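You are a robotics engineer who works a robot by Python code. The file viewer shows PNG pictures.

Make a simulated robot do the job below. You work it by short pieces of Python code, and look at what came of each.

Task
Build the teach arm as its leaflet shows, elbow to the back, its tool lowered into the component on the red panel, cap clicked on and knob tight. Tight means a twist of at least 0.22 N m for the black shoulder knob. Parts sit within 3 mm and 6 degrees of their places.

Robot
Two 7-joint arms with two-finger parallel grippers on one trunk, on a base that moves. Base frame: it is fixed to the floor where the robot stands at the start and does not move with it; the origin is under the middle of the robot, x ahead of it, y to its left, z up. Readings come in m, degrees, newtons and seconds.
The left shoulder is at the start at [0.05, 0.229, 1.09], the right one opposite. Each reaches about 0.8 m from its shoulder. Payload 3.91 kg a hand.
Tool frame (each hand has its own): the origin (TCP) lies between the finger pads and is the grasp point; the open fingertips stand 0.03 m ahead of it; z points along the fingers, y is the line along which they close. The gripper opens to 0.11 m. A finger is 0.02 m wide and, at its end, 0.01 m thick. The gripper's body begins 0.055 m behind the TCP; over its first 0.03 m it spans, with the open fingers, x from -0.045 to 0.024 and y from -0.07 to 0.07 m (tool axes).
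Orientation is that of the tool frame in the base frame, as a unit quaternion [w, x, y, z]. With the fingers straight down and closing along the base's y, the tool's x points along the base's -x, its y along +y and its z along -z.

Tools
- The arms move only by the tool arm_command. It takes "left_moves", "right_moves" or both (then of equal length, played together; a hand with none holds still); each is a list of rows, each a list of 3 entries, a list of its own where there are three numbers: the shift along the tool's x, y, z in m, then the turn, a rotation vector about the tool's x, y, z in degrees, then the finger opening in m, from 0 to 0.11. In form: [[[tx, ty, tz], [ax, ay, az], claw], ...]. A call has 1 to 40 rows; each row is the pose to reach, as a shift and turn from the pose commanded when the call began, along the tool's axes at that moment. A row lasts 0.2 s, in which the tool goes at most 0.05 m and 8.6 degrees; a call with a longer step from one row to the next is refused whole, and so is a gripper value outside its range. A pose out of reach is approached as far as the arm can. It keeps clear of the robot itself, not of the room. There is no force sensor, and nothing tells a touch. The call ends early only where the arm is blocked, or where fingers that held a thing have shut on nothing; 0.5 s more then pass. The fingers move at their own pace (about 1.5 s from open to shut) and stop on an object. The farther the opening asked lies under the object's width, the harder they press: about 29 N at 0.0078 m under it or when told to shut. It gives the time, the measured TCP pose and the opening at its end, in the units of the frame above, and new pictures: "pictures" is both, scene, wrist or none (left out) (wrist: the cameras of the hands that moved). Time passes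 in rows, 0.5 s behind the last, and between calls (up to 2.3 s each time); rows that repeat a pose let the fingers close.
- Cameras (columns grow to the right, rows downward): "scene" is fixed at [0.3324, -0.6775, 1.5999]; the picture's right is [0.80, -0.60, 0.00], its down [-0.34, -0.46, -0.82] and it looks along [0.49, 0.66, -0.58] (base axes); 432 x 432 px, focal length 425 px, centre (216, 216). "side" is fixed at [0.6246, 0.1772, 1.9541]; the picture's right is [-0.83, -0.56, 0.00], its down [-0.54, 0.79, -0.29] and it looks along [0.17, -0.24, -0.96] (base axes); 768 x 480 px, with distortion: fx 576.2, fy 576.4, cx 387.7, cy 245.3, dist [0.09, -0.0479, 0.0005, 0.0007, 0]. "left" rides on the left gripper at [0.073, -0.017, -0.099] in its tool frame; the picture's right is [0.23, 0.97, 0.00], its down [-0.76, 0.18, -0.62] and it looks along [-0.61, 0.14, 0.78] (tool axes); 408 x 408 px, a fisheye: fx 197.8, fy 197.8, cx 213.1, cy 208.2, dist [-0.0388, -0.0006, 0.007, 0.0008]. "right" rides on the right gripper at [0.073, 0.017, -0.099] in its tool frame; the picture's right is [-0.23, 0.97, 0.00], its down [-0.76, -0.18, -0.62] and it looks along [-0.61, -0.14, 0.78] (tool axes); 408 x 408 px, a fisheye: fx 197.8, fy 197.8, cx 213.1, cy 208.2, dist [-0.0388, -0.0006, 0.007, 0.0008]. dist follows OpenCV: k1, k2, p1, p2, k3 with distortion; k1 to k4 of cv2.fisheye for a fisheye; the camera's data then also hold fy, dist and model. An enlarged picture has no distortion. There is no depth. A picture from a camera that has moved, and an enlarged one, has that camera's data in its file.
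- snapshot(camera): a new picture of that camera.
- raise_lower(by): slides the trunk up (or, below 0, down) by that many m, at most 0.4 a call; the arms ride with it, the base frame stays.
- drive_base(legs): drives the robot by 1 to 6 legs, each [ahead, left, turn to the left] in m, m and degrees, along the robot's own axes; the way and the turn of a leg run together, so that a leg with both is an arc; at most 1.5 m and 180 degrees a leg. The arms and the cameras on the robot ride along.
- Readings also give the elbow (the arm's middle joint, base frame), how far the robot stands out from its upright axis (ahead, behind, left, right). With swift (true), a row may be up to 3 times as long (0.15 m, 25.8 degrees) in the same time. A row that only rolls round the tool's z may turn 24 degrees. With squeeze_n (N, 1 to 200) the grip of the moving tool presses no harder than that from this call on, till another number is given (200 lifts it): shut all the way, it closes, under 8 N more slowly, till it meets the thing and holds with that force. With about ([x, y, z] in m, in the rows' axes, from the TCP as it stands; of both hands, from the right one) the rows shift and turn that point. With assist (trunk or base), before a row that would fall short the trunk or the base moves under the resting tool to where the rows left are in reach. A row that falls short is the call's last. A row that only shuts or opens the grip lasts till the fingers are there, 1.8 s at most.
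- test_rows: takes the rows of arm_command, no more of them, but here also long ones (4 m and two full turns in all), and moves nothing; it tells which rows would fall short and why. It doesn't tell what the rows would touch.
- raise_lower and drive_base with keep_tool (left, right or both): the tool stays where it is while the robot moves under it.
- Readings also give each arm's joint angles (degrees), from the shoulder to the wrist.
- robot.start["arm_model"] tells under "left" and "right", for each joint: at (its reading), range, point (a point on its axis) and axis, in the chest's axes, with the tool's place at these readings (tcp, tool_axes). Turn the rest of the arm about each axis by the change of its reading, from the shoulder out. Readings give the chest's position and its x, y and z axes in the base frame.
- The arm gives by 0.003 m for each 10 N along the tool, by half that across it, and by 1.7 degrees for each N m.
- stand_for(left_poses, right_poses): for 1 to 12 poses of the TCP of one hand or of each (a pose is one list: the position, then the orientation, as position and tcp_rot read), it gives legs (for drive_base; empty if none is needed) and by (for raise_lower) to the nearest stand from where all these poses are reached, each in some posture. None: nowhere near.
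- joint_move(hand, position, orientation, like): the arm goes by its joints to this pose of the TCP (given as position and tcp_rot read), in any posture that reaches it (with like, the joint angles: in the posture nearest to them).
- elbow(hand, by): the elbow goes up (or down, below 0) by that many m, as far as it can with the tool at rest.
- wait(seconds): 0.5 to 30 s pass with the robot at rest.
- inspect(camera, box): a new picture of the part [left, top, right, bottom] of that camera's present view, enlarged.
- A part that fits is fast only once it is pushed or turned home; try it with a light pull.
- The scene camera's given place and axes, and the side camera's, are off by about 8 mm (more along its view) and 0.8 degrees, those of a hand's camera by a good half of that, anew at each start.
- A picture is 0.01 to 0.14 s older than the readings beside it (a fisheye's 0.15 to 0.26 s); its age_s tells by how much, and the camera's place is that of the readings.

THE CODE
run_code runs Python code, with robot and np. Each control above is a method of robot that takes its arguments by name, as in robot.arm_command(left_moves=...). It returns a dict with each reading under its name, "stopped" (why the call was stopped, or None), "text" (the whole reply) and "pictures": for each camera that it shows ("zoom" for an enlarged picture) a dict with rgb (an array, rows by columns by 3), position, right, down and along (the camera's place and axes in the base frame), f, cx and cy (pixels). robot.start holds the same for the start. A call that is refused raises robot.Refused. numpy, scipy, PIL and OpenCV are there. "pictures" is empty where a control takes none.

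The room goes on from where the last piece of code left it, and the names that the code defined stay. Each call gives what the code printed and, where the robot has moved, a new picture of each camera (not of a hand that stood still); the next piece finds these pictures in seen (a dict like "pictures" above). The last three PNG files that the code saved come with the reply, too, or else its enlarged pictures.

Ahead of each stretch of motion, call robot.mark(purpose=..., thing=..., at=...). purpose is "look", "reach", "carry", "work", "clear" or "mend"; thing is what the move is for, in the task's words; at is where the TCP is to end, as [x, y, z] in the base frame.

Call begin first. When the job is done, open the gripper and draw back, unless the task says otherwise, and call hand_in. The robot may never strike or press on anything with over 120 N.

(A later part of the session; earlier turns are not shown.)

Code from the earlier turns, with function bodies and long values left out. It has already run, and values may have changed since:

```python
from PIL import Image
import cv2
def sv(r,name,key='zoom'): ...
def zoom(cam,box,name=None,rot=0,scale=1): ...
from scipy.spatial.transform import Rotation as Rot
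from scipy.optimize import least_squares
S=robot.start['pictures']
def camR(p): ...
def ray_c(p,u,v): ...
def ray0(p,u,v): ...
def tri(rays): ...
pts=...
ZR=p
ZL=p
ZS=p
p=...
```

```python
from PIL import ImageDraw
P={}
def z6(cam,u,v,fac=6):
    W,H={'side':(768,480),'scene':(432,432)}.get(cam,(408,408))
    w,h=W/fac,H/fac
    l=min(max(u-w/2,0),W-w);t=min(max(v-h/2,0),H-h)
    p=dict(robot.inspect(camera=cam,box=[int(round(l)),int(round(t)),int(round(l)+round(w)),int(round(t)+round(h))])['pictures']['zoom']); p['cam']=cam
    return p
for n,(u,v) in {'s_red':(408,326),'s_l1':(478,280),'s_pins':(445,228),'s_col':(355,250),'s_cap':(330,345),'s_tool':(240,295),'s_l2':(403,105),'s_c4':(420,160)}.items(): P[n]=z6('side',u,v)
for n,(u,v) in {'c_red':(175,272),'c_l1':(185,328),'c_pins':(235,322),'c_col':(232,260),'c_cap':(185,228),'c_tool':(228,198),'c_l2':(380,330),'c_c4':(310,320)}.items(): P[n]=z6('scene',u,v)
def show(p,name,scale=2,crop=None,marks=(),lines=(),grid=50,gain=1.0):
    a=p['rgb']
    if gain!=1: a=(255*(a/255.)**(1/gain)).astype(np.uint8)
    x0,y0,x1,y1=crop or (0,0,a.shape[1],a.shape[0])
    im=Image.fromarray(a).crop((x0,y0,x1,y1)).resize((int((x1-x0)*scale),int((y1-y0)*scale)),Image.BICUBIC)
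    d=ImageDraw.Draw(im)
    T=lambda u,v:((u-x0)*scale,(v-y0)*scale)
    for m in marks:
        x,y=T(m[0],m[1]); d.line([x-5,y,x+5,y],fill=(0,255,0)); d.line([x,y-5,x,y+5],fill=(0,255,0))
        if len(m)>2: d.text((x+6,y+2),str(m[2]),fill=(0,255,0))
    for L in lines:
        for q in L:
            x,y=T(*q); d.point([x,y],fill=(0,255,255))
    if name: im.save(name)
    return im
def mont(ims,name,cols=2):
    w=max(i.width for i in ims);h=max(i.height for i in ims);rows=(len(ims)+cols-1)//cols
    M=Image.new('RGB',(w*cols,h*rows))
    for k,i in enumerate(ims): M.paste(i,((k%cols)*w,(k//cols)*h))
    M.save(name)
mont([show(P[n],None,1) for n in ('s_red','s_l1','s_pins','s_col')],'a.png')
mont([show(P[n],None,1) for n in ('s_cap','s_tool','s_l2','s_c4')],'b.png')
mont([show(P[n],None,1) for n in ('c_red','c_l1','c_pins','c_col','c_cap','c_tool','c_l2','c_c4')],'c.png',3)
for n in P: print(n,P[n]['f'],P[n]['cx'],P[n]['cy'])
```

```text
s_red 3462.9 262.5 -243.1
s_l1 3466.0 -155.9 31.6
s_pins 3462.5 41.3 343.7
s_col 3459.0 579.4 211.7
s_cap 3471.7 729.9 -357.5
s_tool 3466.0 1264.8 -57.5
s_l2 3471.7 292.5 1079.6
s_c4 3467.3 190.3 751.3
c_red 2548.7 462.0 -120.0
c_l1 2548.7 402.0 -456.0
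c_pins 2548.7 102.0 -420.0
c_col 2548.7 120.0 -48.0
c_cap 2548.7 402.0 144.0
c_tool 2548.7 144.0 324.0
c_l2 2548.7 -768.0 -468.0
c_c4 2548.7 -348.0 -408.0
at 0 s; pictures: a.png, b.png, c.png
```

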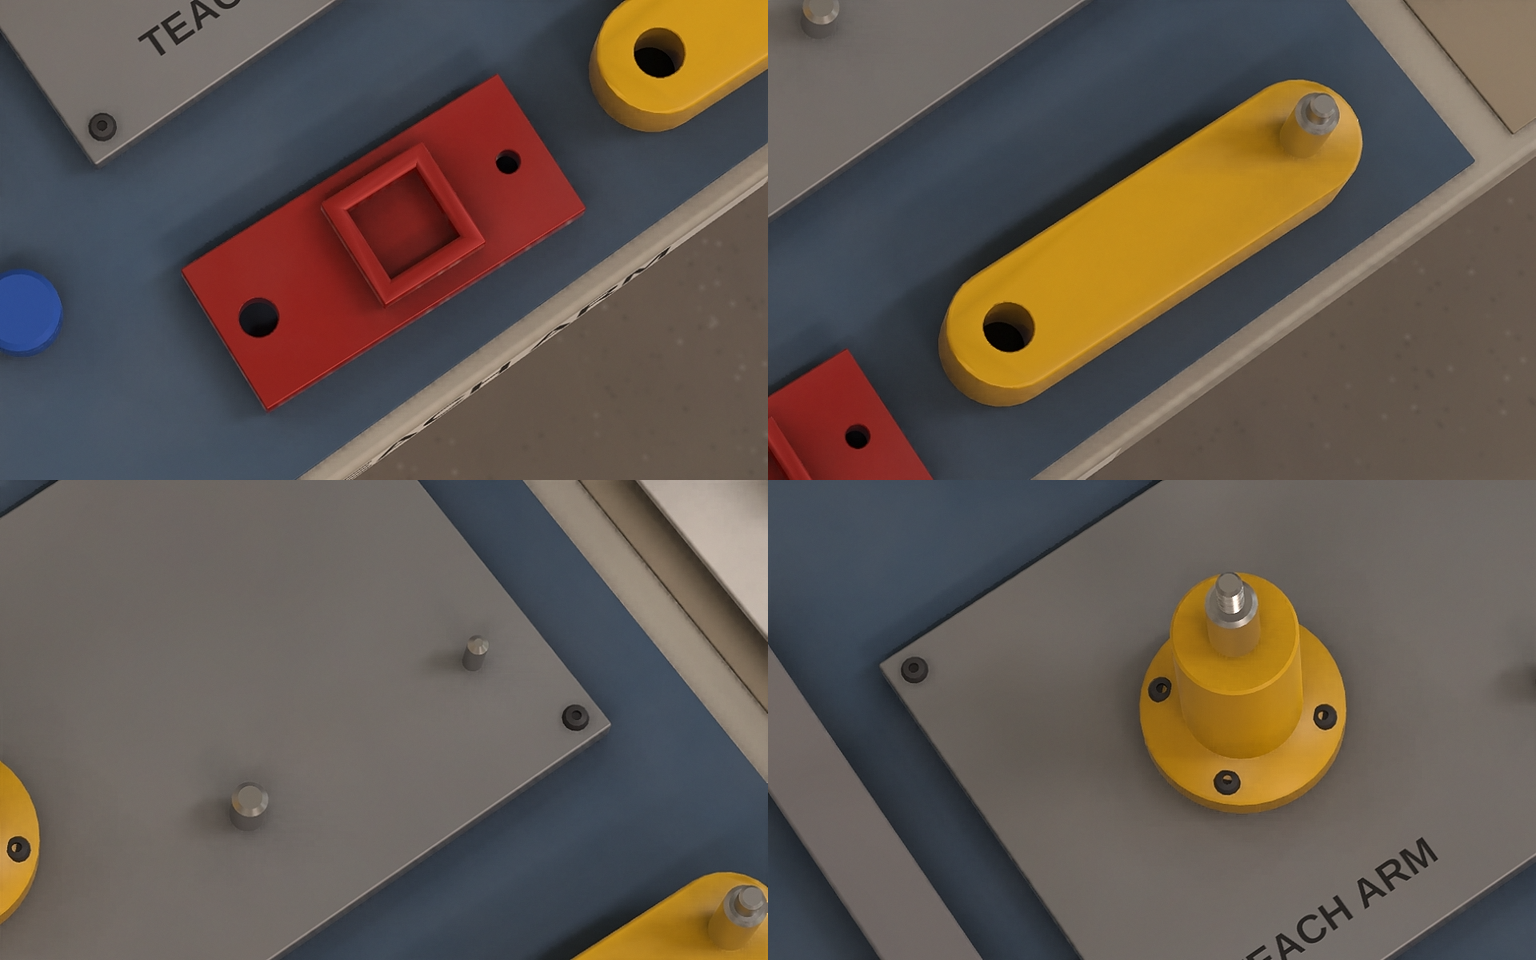

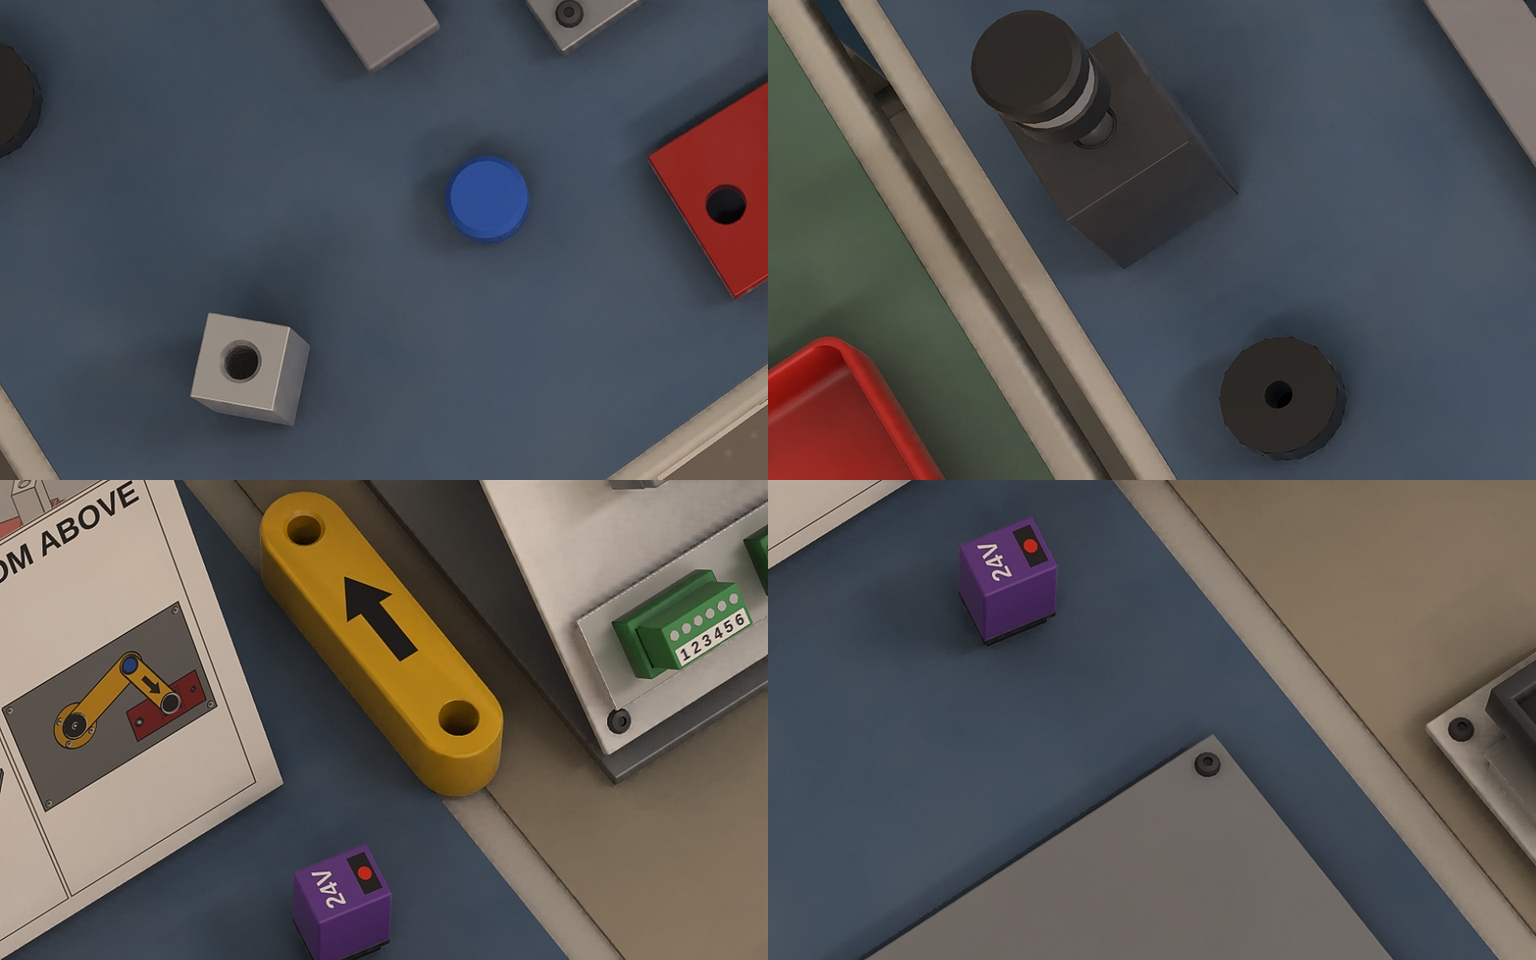

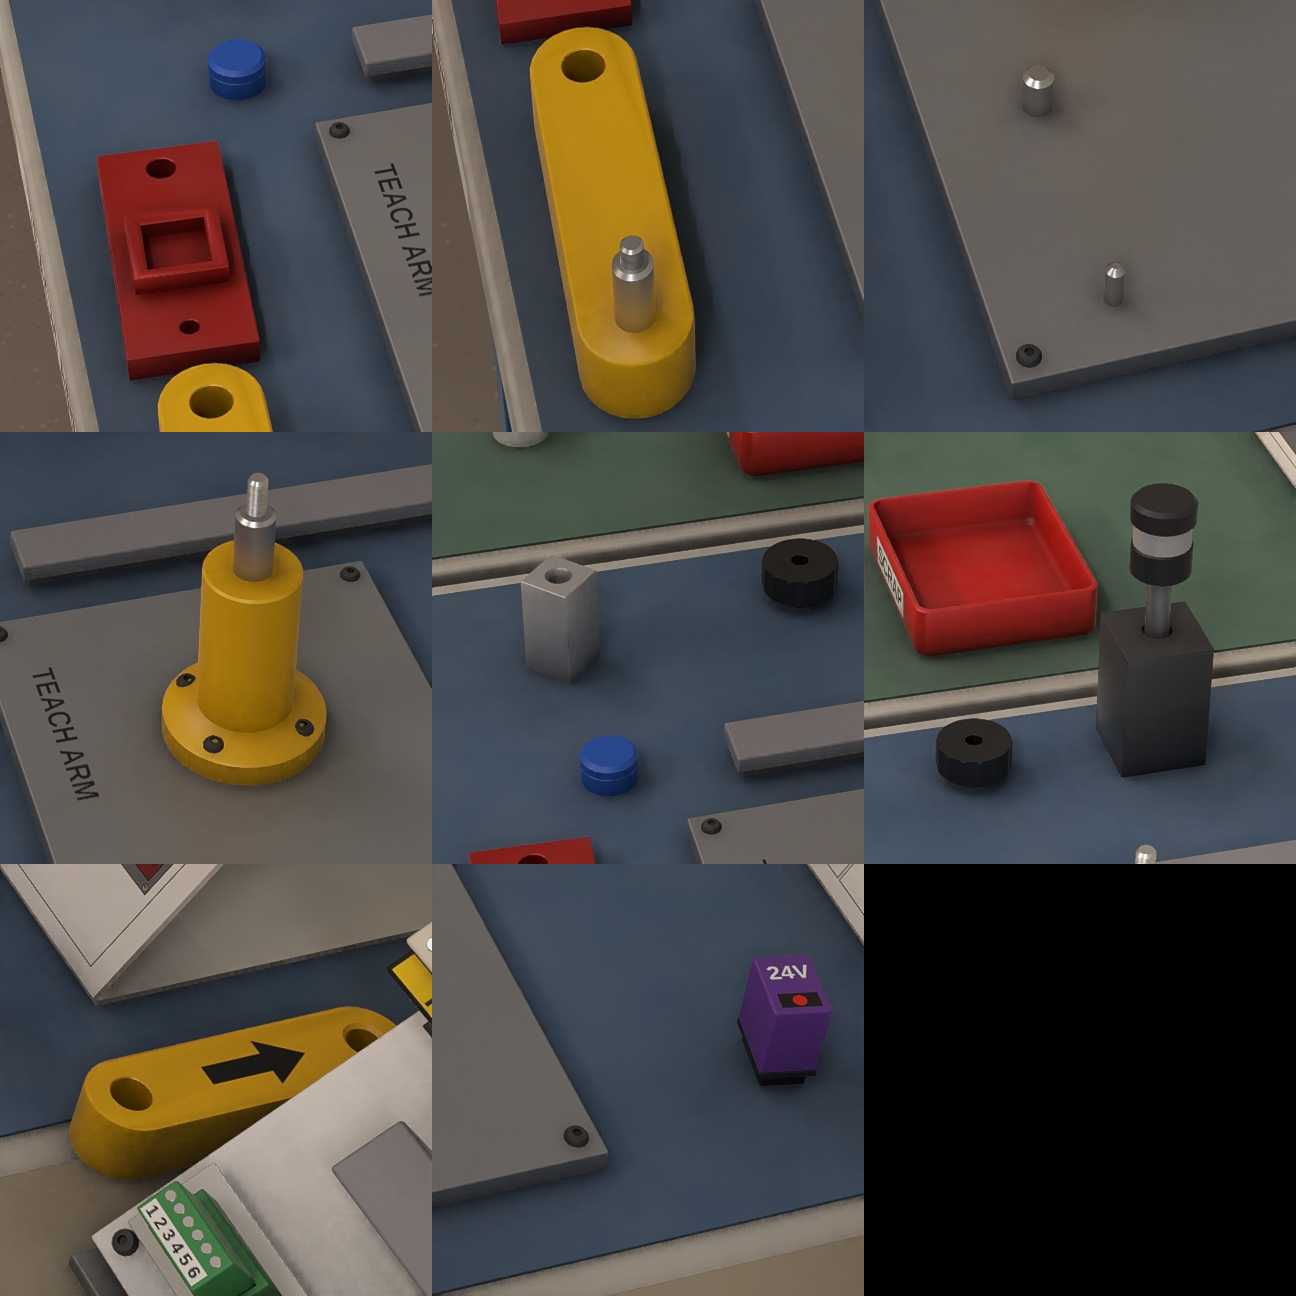

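```python
def q2R(q): return Rot.from_quat([q[1],q[2],q[3],q[0]]).as_matrix()
def R2q(R):
    q=Rot.from_matrix(R).as_quat(); return [float(q[3]),float(q[0]),float(q[1]),float(q[2])]
last=dict(robot.start)
def tcp(h,r=None):
    r=r or last
    return np.array(r[h+'_position'],float),q2R(r[h+'_tcp_rot'])
for h in ('left','right'):
    t,R=tcp(h); p=S[h]
    print(h,last[h+'_position'],last[h+'_tcp_rot'],R.T@(p['position']-t)); print(R.T@camR(p))
def proj_c(p,Xc):
    Xc=np.atleast_2d(Xc).astype(float)
    K=np.array([[p['f'],0,p['cx']],[0,p.get('fy',p['f']),p['cy']],[0,0,1]])
    if 'dist' in p:
        if len(p['dist'])==4: return cv2.fisheye.projectPoints(Xc[:,None,:],np.zeros(3),np.zeros(3),K,np.array(p['dist'],float))[0][:,0]
        return cv2.projectPoints(Xc[:,None,:],np.zeros(3),np.zeros(3),K,np.array(p['dist'],float))[0][:,0]
    return Xc[:,:2]/Xc[:,2:]*p['f']+[p['cx'],p['cy']]
P['L0a']=z6('left',50,175,4); P['L0b']=z6('left',60,230,4); P['R0a']=z6('right',265,228,4); P['L0c']=z6('left',140,225,4)
for n in ('L0a','L0b','R0a','L0c'): print({a:b for a,b in P[n].items() if a!='rgb'})
mont([show(P[n],None,2) for n in ('L0a','L0b','R0a','L0c')],'a.png')
```

```text
left [0.5438, 0.2263, 1.0543] [0.001, 0.0, 1.0, 0.001] [ 0.072  -0.0187 -0.0994]
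[[ 0.2273 -0.7623 -0.6059]
 [ 0.9738  0.1785  0.1406]
 [ 0.001  -0.622   0.783 ]]
right [0.3709, -0.1904, 1.1001] [0.001, 0.001, 1.0, 0.0] [ 0.0743  0.0172 -0.0994]
[[-0.2253 -0.7633 -0.6055]
 [ 0.9743 -0.1772 -0.139 ]
 [-0.0012 -0.6213  0.7836]]
{'position': array([0.4716, 0.2074, 1.1535]), 'right': array([-0.2273,  0.9738,  0.0005]), 'down': array([0.7611, 0.1773, 0.6239]), 'along': array([ 0.6075,  0.1422, -0.7815]), 'f': 176.1, 'cx': 377.6, 'cy': 377.6, 'age_s': 0.257, 'cam': 'left'}
{'position': array([0.4716, 0.2074, 1.1535]), 'right': array([-0.2273,  0.9738,  0.0005]), 'down': array([0.7611, 0.1773, 0.6239]), 'along': array([ 0.6075,  0.1422, -0.7815]), 'f': 169.4, 'cx': 363.1, 'cy': 44.6, 'age_s': 0.257, 'cam': 'left'}
{'position': array([ 0.2964, -0.1731,  1.1994]), 'right': array([0.2272, 0.9738, 0.0017]), 'down': array([ 0.7617, -0.1787,  0.6228]), 'along': array([ 0.6068, -0.1402, -0.7824]), 'f': 668.3, 'cx': -3.3, 'cy': 121.6, 'age_s': 0.18, 'cam': 'right'}
{'position': array([0.4716, 0.2074, 1.1535]), 'right': array([-0.2273,  0.9738,  0.0005]), 'down': array([0.7611, 0.1773, 0.6239]), 'along': array([ 0.6075,  0.1422, -0.7815]), 'f': 607.6, 'cx': 476.2, 'cy': 136.6, 'age_s': 0.257, 'cam': 'left'}
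at 0 s; pictures: a.png
```

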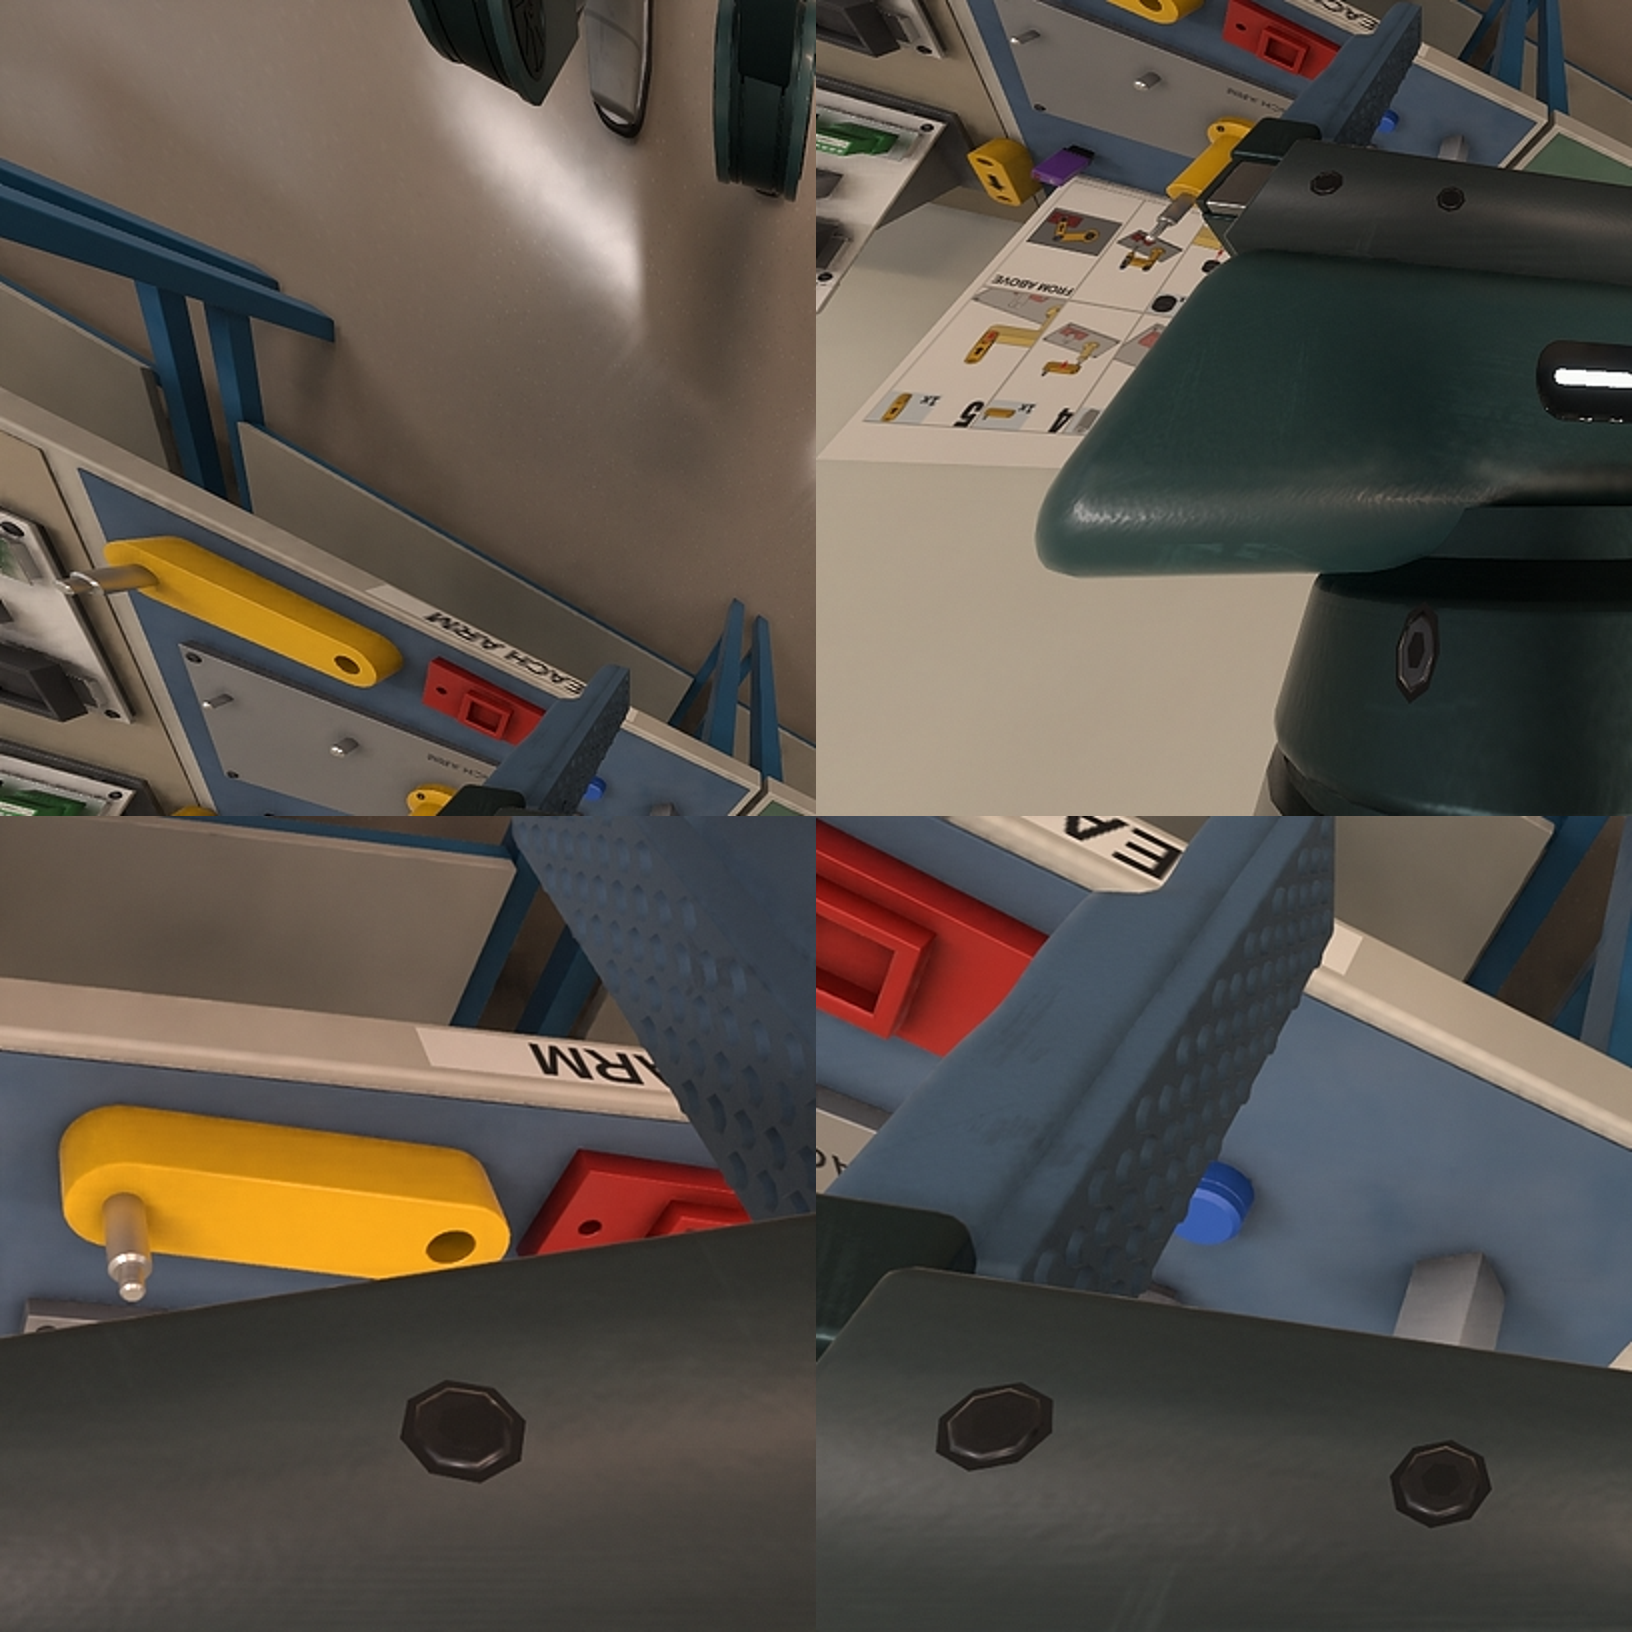

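```python
def mount0(h):
    s=1 if h=='left' else -1
    a=np.radians(13.11);t=np.radians(38.5)
    r=np.array([s*np.sin(a),np.cos(a),0]); e=np.array([np.cos(a),-s*np.sin(a),0])
    al=-np.sin(t)*e+np.array([0,0,np.cos(t)]); dn=np.cross(al,r)
    return np.array([0.073,-s*0.017,-0.099]),np.array([r,dn,al]).T
POSES={}   # id -> (hand, t, R)
def add_pose(pid,h,r,p):
    t,R=tcp(h,r); m,Rm=mount0(h)
    U,_,Vt=np.linalg.svd(camR(p)@Rm.T*0.65+R*0.35); R2=U@Vt
    t2=np.array(p['position'])-R2@m
    POSES[pid]=(h,(t+t2)/2,R2)
add_pose('L0','left',last,S['left']); add_pose('R0','right',last,S['right'])
for n in ('L0a','L0b','L0c'): P[n]['pose']='L0'
P['R0a']['pose']='R0'
OBS=[]
def ob(pic,scale=1,off=(0,0),sig=1.0,**kw):
    for k,(u,v) in kw.items(): OBS.append((pic,k,(u-off[0])/scale,(v-off[1])/scale,sig))
ob('s_red',sc1=(102,125.5),c1=(96,163),rA=(182,272),rB=(499,74),rC=(585,208),rD=(267,408),rbig=(259,317),rsm=(508,161.5),l1h=(659.5,52))
ob('s_l1',l1h=(241,327),l1p=(553,106))
ob('s_pins',p1=(250,316),p2=(479,163),sc3=(576,236),c3=(610,243.5))
ob('s_col',stud=(461,105),sc2=(145.5,188),c2=(112,184),f1=(391.5,208),f2=(459,301),f3=(557,235.5))
ob('s_cap',cap=(488,197.5),kA=(209,313),kB=(290,326),kC=(273,410),kD=(191,396),comp=(240.7,361))
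ob('s_tool',tool=(257,61),knob=(510.5,394.5),hA=(300,220),hB=(421,142),hC=(351,32),hA0=(356,268),hB0=(470,194))
ob('s_l2',l2a=(459,238),l2b=(304,49),atip=(346,96),at1=(400,181),at2=(418,171),pdot=(365,393.5),nsc=(620,240))
ob('s_c4',sc4=(440,283),c4=(446,255),pdot=(262.5,66))
ob('c_red',cap=(237,57),sc1=(339,128),c1=(316,122.5),rA=(218,141.5),rD=(97,156.5),rC=(129,361),rB=(260,342),rbig=(160.5,167.5),rsm=(189.5,327),l1h=(211.5,402))
ob('c_l1',l1h=(151.5,66),l1p=(199.5,243))
ob('c_pins',p1=(175,73),p2=(251.5,266.5),sc3=(165,352),c3=(147,383))
ob('c_col',stud=(258,46),sc2=(350.5,139),c2=(362,129),f1=(185.5,246),f2=(213.5,310),f3=(305,293))
ob('c_cap',comp=(126.5,143),kD=(119,122),kA=(163,137),kB=(135,165),kC=(89,149),knob=(368,128))
ob('c_tool',tool=(300,69),knob=(110,308),hA=(237,183),hB=(259,229),hC=(349,217),hB0=(258,345))
ob('c_l2',l2a=(131,230),atip=(305,189),at1=(201,204),at2=(213,220),nsc=(125,376)); ob('c_l2',sig=3,l2b=(362,176))
ob('c_c4',sc4=(145,269),c4=(176,288),pdot=(368,136))
ob('L0a',2,l1h=(347,664),rsm=(441,691),sc3=(193,657.5),p1=(336.5,750.5),p2=(206,706),sc4=(232,775))
ob('L0b',2,(816,0),stud=(1151,238),l2a=(986,160),nsc=(926,129))
ob('R0a',2,(0,816),l1h=(451,1247),l1p=(132,1292),rsm=(590,1227))
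SAMEZ=[['c1','c2','c3','c4'],['sc1','sc2','sc3','sc4'],['rA','rB','rC','rD','rbig','rsm'],['f1','f2','f3'],['kA','kB','kC','kD','comp'],['l2a','l2b','atip','at1','at2'],['hA','hB','hC']]
CAL={c:np.zeros(6) for c in ('scene','side','left','right')}; PC={}; LM={}
def campose(p,cal=None,pc=None):
    cal=cal or CAL; pc=PC if pc is None else pc
    c=cal[p['cam']]; dR=Rot.from_rotvec(c[3:]).as_matrix()
    if p['cam'] in ('scene','side'):
        U,_,Vt=np.linalg.svd(camR(p)); return np.array(p['position'])+c[:3],U@Vt@dR
    t,R=posefit(p['pose'],pc); m,Rm=mount0(p['cam'])
    return t+R@(m+c[:3]),R@Rm@dR
def posefit(pid,pc=None):
    pc=PC if pc is None else pc
    h,t,R=POSES[pid]; e=pc.get(pid,np.zeros(6))
    return t+e[:3],Rot.from_rotvec(e[3:]).as_matrix()@R
def proj(p,X):
    o,R=campose(p); return proj_c(p,(np.atleast_2d(X)-o)@R)
def ray(p,u,v):
    o,R=campose(p); return o,R@ray_c(p,u,v)
def onz(p,u,v,z):
    o,d=ray(p,u,v); return o+d*(z-o[2])/d[2]
def BA(verbose=True):
    names=sorted({o[1] for o in OBS}); 
    names=[n for n in names if len({(P[o[0]]['cam'],P[o[0]].get('pose')) for o in OBS if o[1]==n})>1]
    obs=[o for o in OBS if o[1] in names]
    for n in names:
        if n not in LM: LM[n]=tri([ray(P[o[0]],o[2],o[3]) for o in obs if o[1]==n])[0]
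    cams=list(CAL); pids=sorted({P[o[0]]['pose'] for o in obs if 'pose' in P[o[0]]})
    x0=np.concatenate([CAL[c] for c in cams]+[PC.get(k,np.zeros(6)) for k in pids]+[LM[n] for n in names])
    idx={n:i for i,n in enumerate(names)}; bypic={}
    for o in obs: bypic.setdefault(o[0],[]).append(o)
    def un(x):
        cal={c:x[6*i:6*i+6] for i,c in enumerate(cams)}; k=24
        pc={q:x[k+6*i:k+6*i+6] for i,q in enumerate(pids)}; k+=6*len(pids)
        return cal,pc,x[k:].reshape(-1,3)
    def res(x):
        cal,pc,L=un(x); out=[]
        for pic,os in bypic.items():
            o,R=campose(P[pic],cal,pc)
            uv=proj_c(P[pic],(L[[idx[a[1]] for a in os]]-o)@R)
            out.append(((uv-np.array([[a[2],a[3]] for a in os]))/np.array([[a[4]] for a in os])).ravel())
        for c in cams:
            s=1 if c in('scene','side') else 0.55
            out.append(cal[c]/(s*np.array([.006]*3+[np.radians(.5)]*3)))
        for q in pids: out.append(pc[q]/np.array([.00045]*3+[.001]*3))
        for g in SAMEZ:
            z=np.array([L[idx[n],2] for n in g if n in idx])
            if len(z)>1: out.append((z-z.mean())/0.0001)
        return np.concatenate(out)
    sol=least_squares(res,x0,x_scale=0.001,loss='soft_l1',f_scale=2.0)
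    cal,pc,L=un(sol.x); CAL.update(cal); PC.update(pc)
    for n in names: LM[n]=L[idx[n]]
    cov=np.linalg.inv(sol.jac.T@sol.jac); sd=np.sqrt(np.diag(cov)); _,_,SL=un(sd)
    r=res(sol.x);k=0;bad=[]
    for pic,os in bypic.items():
        for a in os:
            if np.hypot(*r[k:k+2])>2: bad.append((pic,a[1],(r[k:k+2]*a[4]).round(1).tolist()))
            k+=2
    print('rms',np.sqrt(np.mean(r[:k]**2)).round(2),'bad',bad)
    for i,c in enumerate(cams): print(c,(CAL[c][:3]*1000).round(1),np.degrees(CAL[c][3:]).round(2),'sd',(sd[6*i:6*i+3]*1000).round(1))
    print('sd p1',SL[idx['p1']]*1000)
    if verbose:
        for n in names: print(n,LM[n])
BA()
d=lambda a,b:np.linalg.norm((LM[a]-LM[b])[:2])
print([round(d(*k),4) for k in [('c1','c2'),('c3','c4'),('c1','c3'),('c2','c4'),('p1','p2'),('rbig','rsm'),('l1h','l1p'),('l2a','l2b'),('rA','rB'),('rA','rD'),('kA','kB'),('kB','kC')]])
v=LM['c1']-LM['c3']+LM['c2']-LM['c4']; print(np.degrees(np.arctan2(v[1],v[0]))-90)
```

```text
rms 9.87 bad [('s_col', 'f1', [0.2, 3.2]), ('s_col', 'f2', [0.5, -7.2]), ('s_col', 'f3', [-2.5, -1.5]), ('c_col', 'f1', [92.4, 0.6]), ('c_col', 'f2', [-16.4, -44.8]), ('c_col', 'f3', [-83.9, 33.5]), ('c_tool', 'hB', [3.3, 0.1])]
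scene [7.3 2.  0.6] [-0.8   0.17 -0.82] sd [3.8 4.4 3.4]
side [3.9 0.6 6.2] [0.52 0.1  0.19] sd [4.1 3.4 4.6]
left [ 4.7 -2.6 -0.2] [ 0.18 -0.16  0.17] sd [3.1 2.9 2.7]
right [-0.8  1.7  2.1] [ 0.06  0.   -0.02] sd [2.8 2.6 2.8]
sd p1 [3.7243 2.7586 3.7856]
at1 [ 0.9772 -0.4059  0.877 ]
at2 [ 0.9744 -0.413   0.877 ]
atip [ 1.0129 -0.4239  0.877 ]
c1 [0.7911 0.0324 0.8588]
c2 [ 0.9587 -0.0314  0.8588]
c3 [ 0.6847 -0.2479  0.8588]
c4 [ 0.8521 -0.3119  0.8588]
cap [0.783  0.0849 0.8643]
comp [0.8107 0.1698 0.9007]
f1 [ 0.8744 -0.0748  0.8645]
f2 [ 0.8395 -0.064   0.8645]
f3 [ 0.8252 -0.0986  0.8645]
hA [1.0081 0.1451 0.9188]
hB [0.9924 0.1051 0.9188]
hB0 [0.9928 0.1048 0.8497]
hC [1.033  0.0892 0.9188]
kA [0.8271 0.1637 0.9007]
kB [0.8048 0.153  0.9007]
kC [0.7941 0.1759 0.9007]
kD [0.8168 0.1864 0.9007]
knob [0.9353 0.1503 0.8693]
l1h [ 0.6599 -0.0952  0.8791]
l1p [ 0.6155 -0.2008  0.9163]
l2a [ 0.9472 -0.3986  0.877 ]
l2b [ 1.0362 -0.4319  0.877 ]
nsc [ 0.9013 -0.4338  0.8702]
p1 [ 0.7689 -0.1527  0.8771]
p2 [ 0.7351 -0.2408  0.8768]
pdot [ 0.936  -0.321   0.8931]
rA [0.7483 0.0457 0.8609]
rB [ 0.6997 -0.0647  0.8609]
rC [ 0.653  -0.0434  0.8609]
rD [0.7015 0.0664 0.8609]
rbig [0.7197 0.0442 0.8609]
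rsm [ 0.6816 -0.042   0.8609]
sc1 [0.796  0.0216 0.8613]
sc2 [ 0.9479 -0.036   0.8613]
sc3 [ 0.6958 -0.2428  0.8613]
sc4 [ 0.8474 -0.3005  0.8613]
stud [ 0.8482 -0.0844  0.9906]
tool [1.0216 0.1177 0.9917]
[np.float64(0.1794), np.float64(0.1792), np.float64(0.2998), np.float64(0.3001), np.float64(0.0943), np.float64(0.0943), np.float64(0.1145), np.float64(0.095), np.float64(0.1206), np.float64(0.0511), np.float64(0.0248), np.float64(0.0252)]
-20.802541916469096
at 0 s; pictures: none, as the robot has not moved
```

```python
OBS[:]=[o for o in OBS if not(o[0]=='c_col' and o[1] in('f1','f2','f3')) and o[1]!='hB']
ob('c_col',f2=(185.5,246),f3=(213.5,310),f4=(305,293))
for n in('f1','f2','f3'): LM.pop(n)
BA(False)
v=LM['c1']-LM['c3']+LM['c2']-LM['c4']; YAW=np.degrees(np.arctan2(v[1],v[0]))-90; print(YAW)
def Rz(a): return Rot.from_euler('z',a,degrees=True).as_matrix()
RT=Rz(-20.8)
toT=lambda X:np.array(X)@RT
frT=lambda X:np.array(X,float)@RT.T
for n in LM: print(n,toT(LM[n]))
S['side']['cam']='side';S['scene']['cam']='scene'
print('mat corner',toT(onz(P['s_l1'],707,160,0.85)),toT(onz(S['side'],304,429,0.85)),'edge',toT(onz(P['s_l1'],740,172,0.85)))
# leaflet corners, neighbour's panel
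for n,a,b in [('leaf br',(360,316),(386,116)),('leaf bl',(287,212),(216,221)),('leaf tl',(348,127),(124,97)),('npanel',(359,355.5),(440,111))]:
    X,e=tri([ray(S['scene'],*a),ray(S['side'],*b)]); print(n,toT(X),e)
def down(yaw,tilt=0):
    # yaw: relative to the bench; tilt>0: fingers lean away from the camera side (ahead)
    return RT@Rz(yaw)@Rot.from_euler('y',-tilt,degrees=True).as_matrix()@np.diag([-1.,1,-1])
def pose(XT,yaw,tilt=0): return [float(a) for a in frT(XT)]+R2q(down(yaw,tilt))
R_=[pose([0.655,0.25,0.882],90),pose([0.773,0.085,0.89],90),pose([0.65,0.09,0.89],90),pose([0.84,0.17,0.98],110)]
print(robot.stand_for(right_poses=R_)['text'])
print(robot.stand_for(right_poses=[pose([1.07,-0.035,0.885],0)])['text'])
print(robot.stand_for(right_poses=R_+[pose([1.07,-0.035,0.885],0)],left_poses=[pose([0.913,0.473,1.0],0),pose([0.77,0.08,1.1],0),pose([0.70,0.445,0.9],0),pose([0.87,0.11,1.02],0)])['text'])
```

```text
rms 0.39 bad []
scene [7.4 2.1 0.5] [-0.8   0.18 -0.83] sd [3.8 4.4 3.4]
side [3.7 0.2 6.5] [0.5  0.07 0.2 ] sd [4.1 3.4 4.6]
left [ 4.7 -2.5 -0.2] [ 0.17 -0.16  0.18] sd [3.1 2.9 2.7]
right [-0.9  1.7  2.2] [ 0.06 -0.   -0.02] sd [2.8 2.6 2.8]
sd p1 [3.7263 2.7583 3.7855]
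-20.808984731935325
at1 [ 1.0578 -0.0324  0.877 ]
at2 [ 1.0576 -0.04    0.877 ]
atip [ 1.0975 -0.0365  0.877 ]
c1 [0.7281 0.3113 0.8587]
c2 [0.9075 0.3112 0.8587]
c3 [0.7282 0.0115 0.8587]
c4 [0.9074 0.0111 0.8587]
cap [0.7019 0.3575 0.8641]
comp [0.6977 0.4468 0.9005]
hA [0.8912 0.4938 0.9184]
hB [0.8904 0.4507 0.9188]
hB0 [0.8911 0.4507 0.8495]
hC [0.9343 0.4505 0.9184]
kA [0.7152 0.4469 0.9005]
kB [0.6981 0.429  0.9005]
kC [0.68   0.4466 0.9005]
kD [0.6975 0.4645 0.9005]
knob [0.8211 0.4728 0.8691]
l1h [0.6508 0.1454 0.8789]
l1p [0.6468 0.031  0.9162]
l2a [ 1.0271 -0.0362  0.877 ]
l2b [ 1.1221 -0.0357  0.877 ]
nsc [ 0.9967 -0.0854  0.8701]
p1 [0.7731 0.1303 0.877 ]
p2 [0.7728 0.036  0.8768]
pdot [0.9891 0.0324 0.8931]
rA [0.6834 0.3086 0.8607]
rB [0.6772 0.1881 0.8608]
rC [0.6259 0.1914 0.8608]
rD [0.6323 0.3113 0.8608]
rbig [0.6572 0.2971 0.8608]
rsm [0.6522 0.2028 0.8608]
sc1 [0.7366 0.303  0.8612]
sc2 [0.899  0.303  0.8613]
sc3 [0.7368 0.0202 0.8613]
sc4 [0.899  0.0201 0.8612]
stud [0.823  0.2223 0.9906]
tool [0.9134 0.4729 0.9916]
f2 [0.8032 0.2412 0.8736]
f3 [0.8033 0.2021 0.8736]
mat corner [ 0.6106 -0.0219  0.85  ] [0.6125 0.5131 0.85  ] edge [ 0.6011 -0.0282  0.85  ]
leaf br [1.0531 0.0227 0.8542] [0.0005895992888752552, 0.0005895992888750978]
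leaf bl [1.0539 0.4431 0.8533] [0.00047783501101279806, 0.0004778350110129194]
leaf tl [1.2028 0.4428 1.1143] [0.001276271505580364, 0.0012762715055805016]
npanel [ 0.9911 -0.0757  0.863 ] [0.0002661535139307248, 0.00026615351393074815]
legs: [[0.3, 0.075, 0.0]]
by: 0.0
legs: [[0.375, -0.075, 0.0], [0.0, 0.0, 30.0]]
by: 0.0
legs: [[0.45, -0.075, 0.0], [0.0, 0.0, -15.0]]
by: 0.0
at 0 s; pictures: scene, side
```

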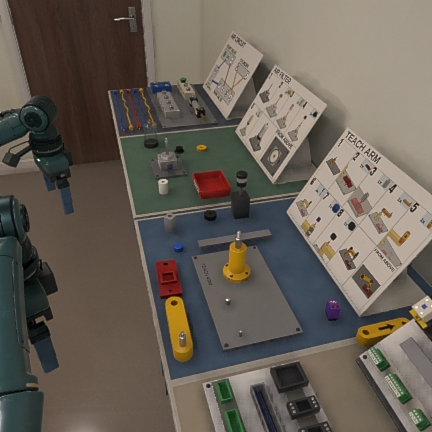

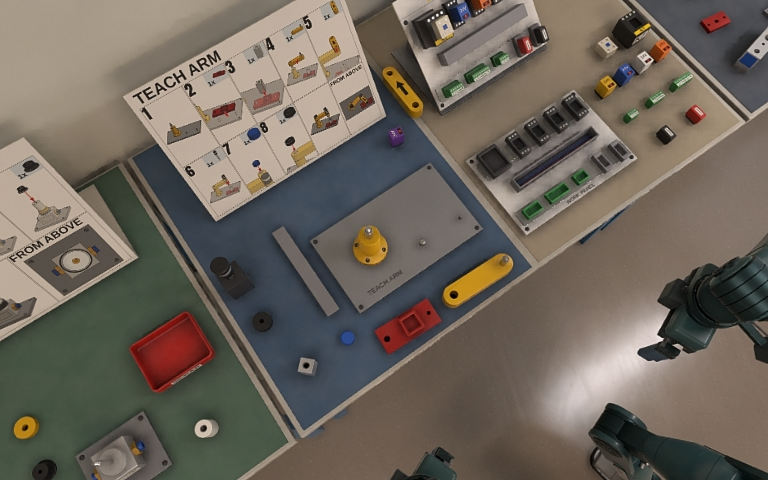

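```python
P['s_np']=z6('side',440,55,4); P['c_np']=z6('scene',385,350,4)
mont([show(P['s_np'],None,1.5),show(P['c_np'],None,1.5)],'a.png')
AM=robot.start['arm_model']
def fk(h,q,full=False):
    m=AM[h]; R=np.eye(3); t=np.zeros(3); pts=[]
    for i in range(7):
        ax=np.array(m['axis'][i]);ax=ax/np.linalg.norm(ax); p=np.array(m['point'][i])
        pts.append(R@p+t)
        Ri=cv2.Rodrigues(ax*np.radians(q[i]-m['at'][i]))[0]
        t=R@(p-Ri@p)+t; R=R@Ri
    T=R@np.array(m['tcp'])+t; Rt=R@np.array(m['tool_axes']).T
    return (T,Rt,pts) if full else (T,Rt)
def ik(h,XT,R,base,zc,q0,byaw=0):
    Rb=RT@Rz(byaw); X=Rb.T@(frT(XT)-frT([base[0],base[1],zc])); Rl=Rb.T@R
    rg=np.array(AM[h]['range']); mid=rg.mean(1); half=(rg[:,1]-rg[:,0])/2
    def f(q):
        T,Rt=fk(h,q)
        return np.concatenate([(T-X)*1000,np.degrees(Rot.from_matrix(Rt@Rl.T).as_rotvec())*2,0.6*((q-mid)/half)**6,0.001*(q-q0)])
    s=least_squares(f,np.clip(q0,rg[:,0]+.1,rg[:,1]-.1),bounds=(rg[:,0],rg[:,1]),max_nfev=60)
    return s.x,np.linalg.norm(s.fun[:6]),toT(Rb@fk(h,s.x,True)[2][3])+[base[0],base[1],zc]
sh=toT(LM['stud'])[:2]; tg=np.array([0.773,0.075]); L1,L2=0.115,0.095
D=np.linalg.norm(tg-sh); a0=np.arctan2(*(tg-sh)[::-1]); a1=a0+np.arccos((L1**2+D**2-L2**2)/(2*L1*D)); el=sh+L1*np.array([np.cos(a1),np.sin(a1)])
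print('elbow',el,np.degrees(a1),np.degrees(np.arctan2(*(tg-el)[::-1])))
for base,zc in [((0.40,0.18),1.25),((0.42,0.2),1.27)]:
    print(base,zc); q=np.array(AM['right']['at'])
    for n,X,y,t in [('red',[0.655,0.25,0.882],-92,0),('redp',[0.773,0.085,0.89],-90,0),('l1',[0.65,0.11,0.887],-92,0),('l1p',[0.835,0.19,0.99],-70,0),('l2',[1.035,-0.036,0.886],-180,-20),('mid',[0.9,0.05,1.05],-260,-20),('l2p',[0.85,0.11,1.03],-337,-20)]:
        q,e,E=ik('right',X,down(y,t),base,zc,q); print(n,q.round(0),round(e,1),E.round(2))
    q=np.array(AM['right']['at']); q,e,E=ik('right',[0.85,0.11,1.03],down(23,-20),base,zc,q); print('alt',q.round(0),round(e,1),E.round(2))
    q=np.array(AM['left']['at'])
    for n,X,y,t in [('comp',[0.698,0.447,0.9],-45,0),('compp',[0.773,0.075,0.92],-90,0),('tool',[0.913,0.473,0.99],-45,0),('toolup',[0.913,0.473,1.13],-45,0),('toolp',[0.773,0.075,1.14],-45,0),('cap',[0.70,0.357,0.882],-45,0),('capp',[0.86,0.11,1.03],-45,0),('knob',[0.82,0.473,0.882],45,0),('knobp',[0.823,0.222,1.0],90,0)]:
        q,e,E=ik('left',X,down(y,t),base,zc,q); print(n,q.round(0),round(e,1),E.round(2))
```

```text
elbow [0.8599 0.1134] -71.29477959712551 -156.1662046022704
(0.4, 0.18) 1.25
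red [  68.    1. -106.  105. -116.   81.   21.] 0.0 [ 0.73 -0.03  1.13]
redp [  72.   32. -101.  109. -112.   76.   -9.] 0.0 [ 0.71 -0.2   1.16]
l1 [  68.   28. -108.  127. -123.   80.   17.] 0.0 [ 0.71 -0.18  1.14]
l1p [ 84.  13. -96.  90. -95.  83. -32.] 0.0 [ 0.76 -0.1   1.22]
l2 [  72.   27.  -94.   58. -110.   55.   39.] 0.0 [ 0.72 -0.17  1.16]
mid [ 101.   20. -109.   87.  -90.   92.  145.] 0.0 [ 0.74 -0.14  1.3 ]
l2p [ 116.    1. -147.   73.  -22.   74.  172.] 43.9 [ 0.74 -0.04  1.37]
alt [  97.   15. -108.   79.  -68.   92. -143.] 0.0 [ 0.75 -0.11  1.28]
comp [ 55.  70. -88. 129.  61. -74.  18.] 0.0 [0.55 0.69 1.18]
compp [ 73.  -4. -98.  82.  74. -81.  -2.] 0.0 [0.74 0.37 1.16]
tool [ 86.  50. -96.  86.  88. -80.  -8.] 0.0 [0.66 0.63 1.23]
toolup [ 109.   49. -105.   86.  102.  -90.  -10.] 0.0 [0.66 0.63 1.32]
toolp [111.  -3. -97.  87. 111. -84.  42.] 0.0 [0.74 0.37 1.36]
cap [ 62.  52. -98. 126.  57. -77.  35.] 0.0 [0.63 0.64 1.15]
capp [ 92.   0. -99.  75.  94. -82.  29.] 0.0 [0.76 0.39 1.26]
knob [ 64.  59. -90. 102.  72. -72.  91.] 0.0 [0.61 0.66 1.17]
knobp [ 73.  22. -81. 100.  75. -95. 166.] 0.0 [0.73 0.51 1.17]
(0.42, 0.2) 1.27
red [  65.    4. -109.  108. -121.   81.   24.] 0.0 [ 0.75 -0.03  1.13]
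redp [  68.   36. -101.  112. -117.   75.   -9.] 0.0 [ 0.71 -0.2   1.17]
l1 [  63.   32. -109.  129. -130.   81.   16.] 0.0 [ 0.71 -0.18  1.14]
l1p [ 82.  17. -97.  97. -98.  81. -29.] 0.0 [ 0.77 -0.1   1.23]
l2 [  70.   32.  -95.   63. -113.   53.   41.] 0.0 [ 0.73 -0.17  1.18]
mid [ 100.   25. -110.   94.  -93.   90.  148.] 0.0 [ 0.76 -0.14  1.31]
l2p [ 115.    5. -147.   80.  -24.   69.  172.] 46.3 [ 0.76 -0.05  1.39]
alt [  94.   20. -107.   86.  -71.   90. -140.] 0.0 [ 0.77 -0.12  1.29]
comp [ 51.  67. -89. 131.  55. -74.  23.] 0.0 [0.58 0.71 1.18]
compp [ 68.  -7. -97.  80.  69. -83.  -0.] 0.0 [0.75 0.37 1.15]
tool [ 82.  50. -95.  92.  85. -79.  -3.] 0.0 [0.68 0.65 1.24]
toolup [ 107.   51. -104.   93.  100.  -88.   -4.] 0.0 [0.67 0.66 1.33]
toolp [107.  -7. -96.  87. 108. -83.  47.] 0.0 [0.76 0.37 1.36]
cap [ 57.  48. -99. 126.  52. -78.  39.] 0.0 [0.66 0.64 1.15]
capp [ 89.  -2. -98.  76.  91. -82.  33.] 0.0 [0.78 0.4  1.26]
knob [ 61.  57. -91. 105.  68. -70.  96.] 0.0 [0.63 0.68 1.18]
knobp [  64.   18.  -75.  101.   67. -100.  168.] 0.0 [0.74 0.51 1.14]
at 0 s; pictures: none, as the robot has not moved
```

```python
show(P['s_np'],'a.png',1.5);show(P['c_np'],'b.png',2)
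```

```text
at 0 s; pictures: a.png, b.png
```

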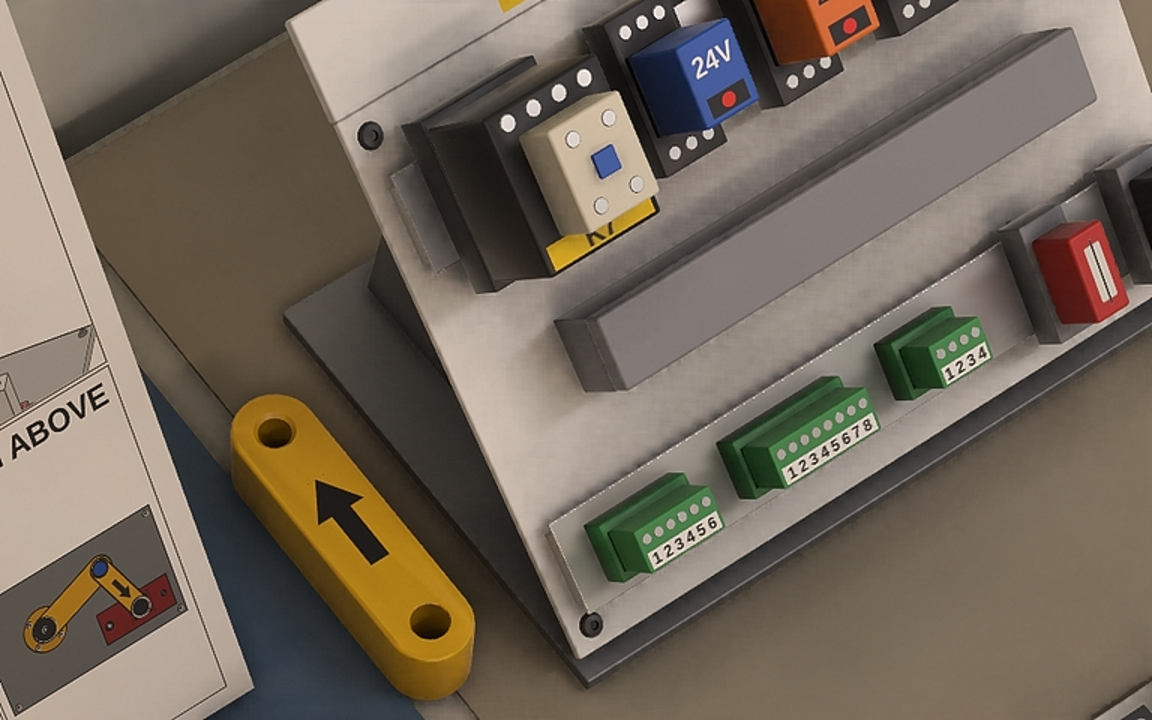

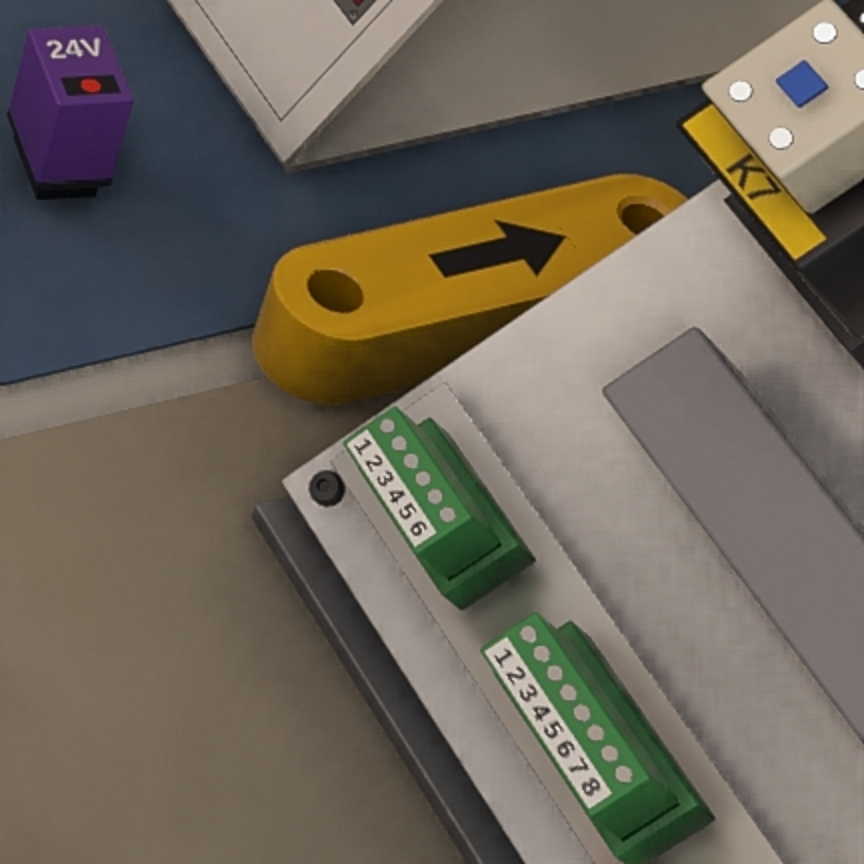

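```python
def t2(a,ua,b,ub,sa=1,sb=1):
    X,e=tri([ray(P[a],ua[0]/sa,ua[1]/sa),ray(P[b],ub[0]/sb,ub[1]/sb)]); return toT(X),round(e[0]*1000,2)
for n,a,b in [('blue',(606,161),(802,84)),('K7 corner',(556,273),(682,121)),('cream',(581,234),(703,87)),('duct lo',(626,390),(604,389)),('duct hi',(594,318),(695,327)),('green lo',(654,571),(346,441)),('green hi',(637,529),(396,407)),('corner',(579,657),(284,481))]:
    print(n,*t2('s_np',a,'c_np',b,1.5,2))
def onl(p,u,v,l,ax=1):
    o,d=ray(p,u,v);o=toT(o);d=toT(d);return o+d*(l-o[ax])/d[ax]
print(onl(P['s_np'],288/1.5,21/1.5,-0.0765))
# bench feet and knees
o,dd=ray(P['L0a'],333/2,340/2); print('foot',toT(o+dd*(0-o[2])/dd[2]))
o,dd=ray(P['L0a'],735/2,598/2); print('foot',toT(o+dd*(0-o[2])/dd[2]))
print('knee',tri([ray0(ZS,572/1.3,455/1.3),ray0(ZR,408/2,213/2)]))
```

```text
blue [ 1.0556 -0.1162  1.0351] 0.24
K7 corner [ 1.05   -0.0956  1.0017] 0.23
cream [ 1.0462 -0.1011  1.0205] 0.39
duct lo [ 1.0328 -0.1188  0.9391] 0.06
duct hi [ 1.0529 -0.1186  0.9554] 0.44
green lo [ 0.9843 -0.0982  0.9091] 0.17
green hi [ 0.9958 -0.0985  0.919 ] 0.39
corner [ 0.9917 -0.0768  0.8622] 0.23
[ 1.1734 -0.0765  1.0114]
foot [ 0.6772 -0.5274  0.    ]
foot [0.6433 0.4706 0.    ]
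knee (array([ 0.197 , -0.1467,  0.4057]), [0.003527664682775537, 0.0035297820626059443])
at 0 s; pictures: none, as the robot has not moved
```

```python
def upd(r):
    global last
    last={**last,**{k:v for k,v in r.items() if k!='pictures'}}
    return r
robot.mark(purpose='reach',thing='red panel',at=[float(a) for a in frT([0.76,-0.01,1.24])])
r=upd(robot.raise_lower(by=0.14)); print(r['text'])
r=upd(robot.drive_base(legs=[[0.418,0.107,-20.8]])); print(r['text'])
print(toT(r['chest position']))
```

```text
clock: 2.3
left_position: [0.5448, 0.2248, 1.1944]
left_tcp_rot: [0.001, 0.0, 1.0, 0.001]
left_gripper_width: 0.1101
left_joint angles: [94.3, 32.7, -67.2, 72.0, 85.5, -115.0, 39.0]
left_elbow: [0.3183, 0.3845, 1.2596]
right_position: [0.3712, -0.19, 1.2395]
right_tcp_rot: [0.001, 0.001, 1.0, 0.0]
right_gripper_width: 0.11
right_joint angles: [104.6, 46.1, -68.7, 110.9, -67.4, 115.0, -108.2]
right_elbow: [0.2701, -0.4398, 1.2989]
trunk travel left (down, up): [-0.45, 0.053]
robot x, y, heading: [0.0053, -0.0016, -0.0]
stands out: [0.592, 0.295, 0.453, 0.508]
chest position: [-0.0003, -0.0015, 1.231]
chest axes: [[1.0, 0.0, -0.0002], [0.0, 1.0, 0.0], [0.0002, 0.0, 1.0]]
clock: 5.0
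left_position: [1.011, 0.0582, 1.1962]
left_tcp_rot: [0.0, 0.175, 0.985, 0.0]
left_gripper_width: 0.1101
left_joint angles: [94.4, 32.7, -67.2, 71.9, 85.5, -115.0, 38.9]
left_elbow: [0.8534, 0.2819, 1.2586]
right_position: [0.7064, -0.2722, 1.2414]
right_tcp_rot: [0.0, 0.175, 0.985, 0.0]
right_gripper_width: 0.11
right_joint angles: [104.6, 46.1, -68.7, 110.8, -67.3, 115.1, -108.2]
right_elbow: [0.5218, -0.4702, 1.2966]
trunk travel left (down, up): [-0.451, 0.052]
robot x, y, heading: [0.4215, 0.0326, -20.0]
stands out: [0.591, 0.295, 0.453, 0.508]
chest position: [0.4228, 0.0355, 1.2316]
chest axes: [[0.9392, -0.3433, 0.0008], [0.3433, 0.9392, 0.0002], [-0.0008, 0.0001, 1.0]]
[0.3826 0.1833 1.2316]
at 5 s; pictures: scene, right, left, side
```

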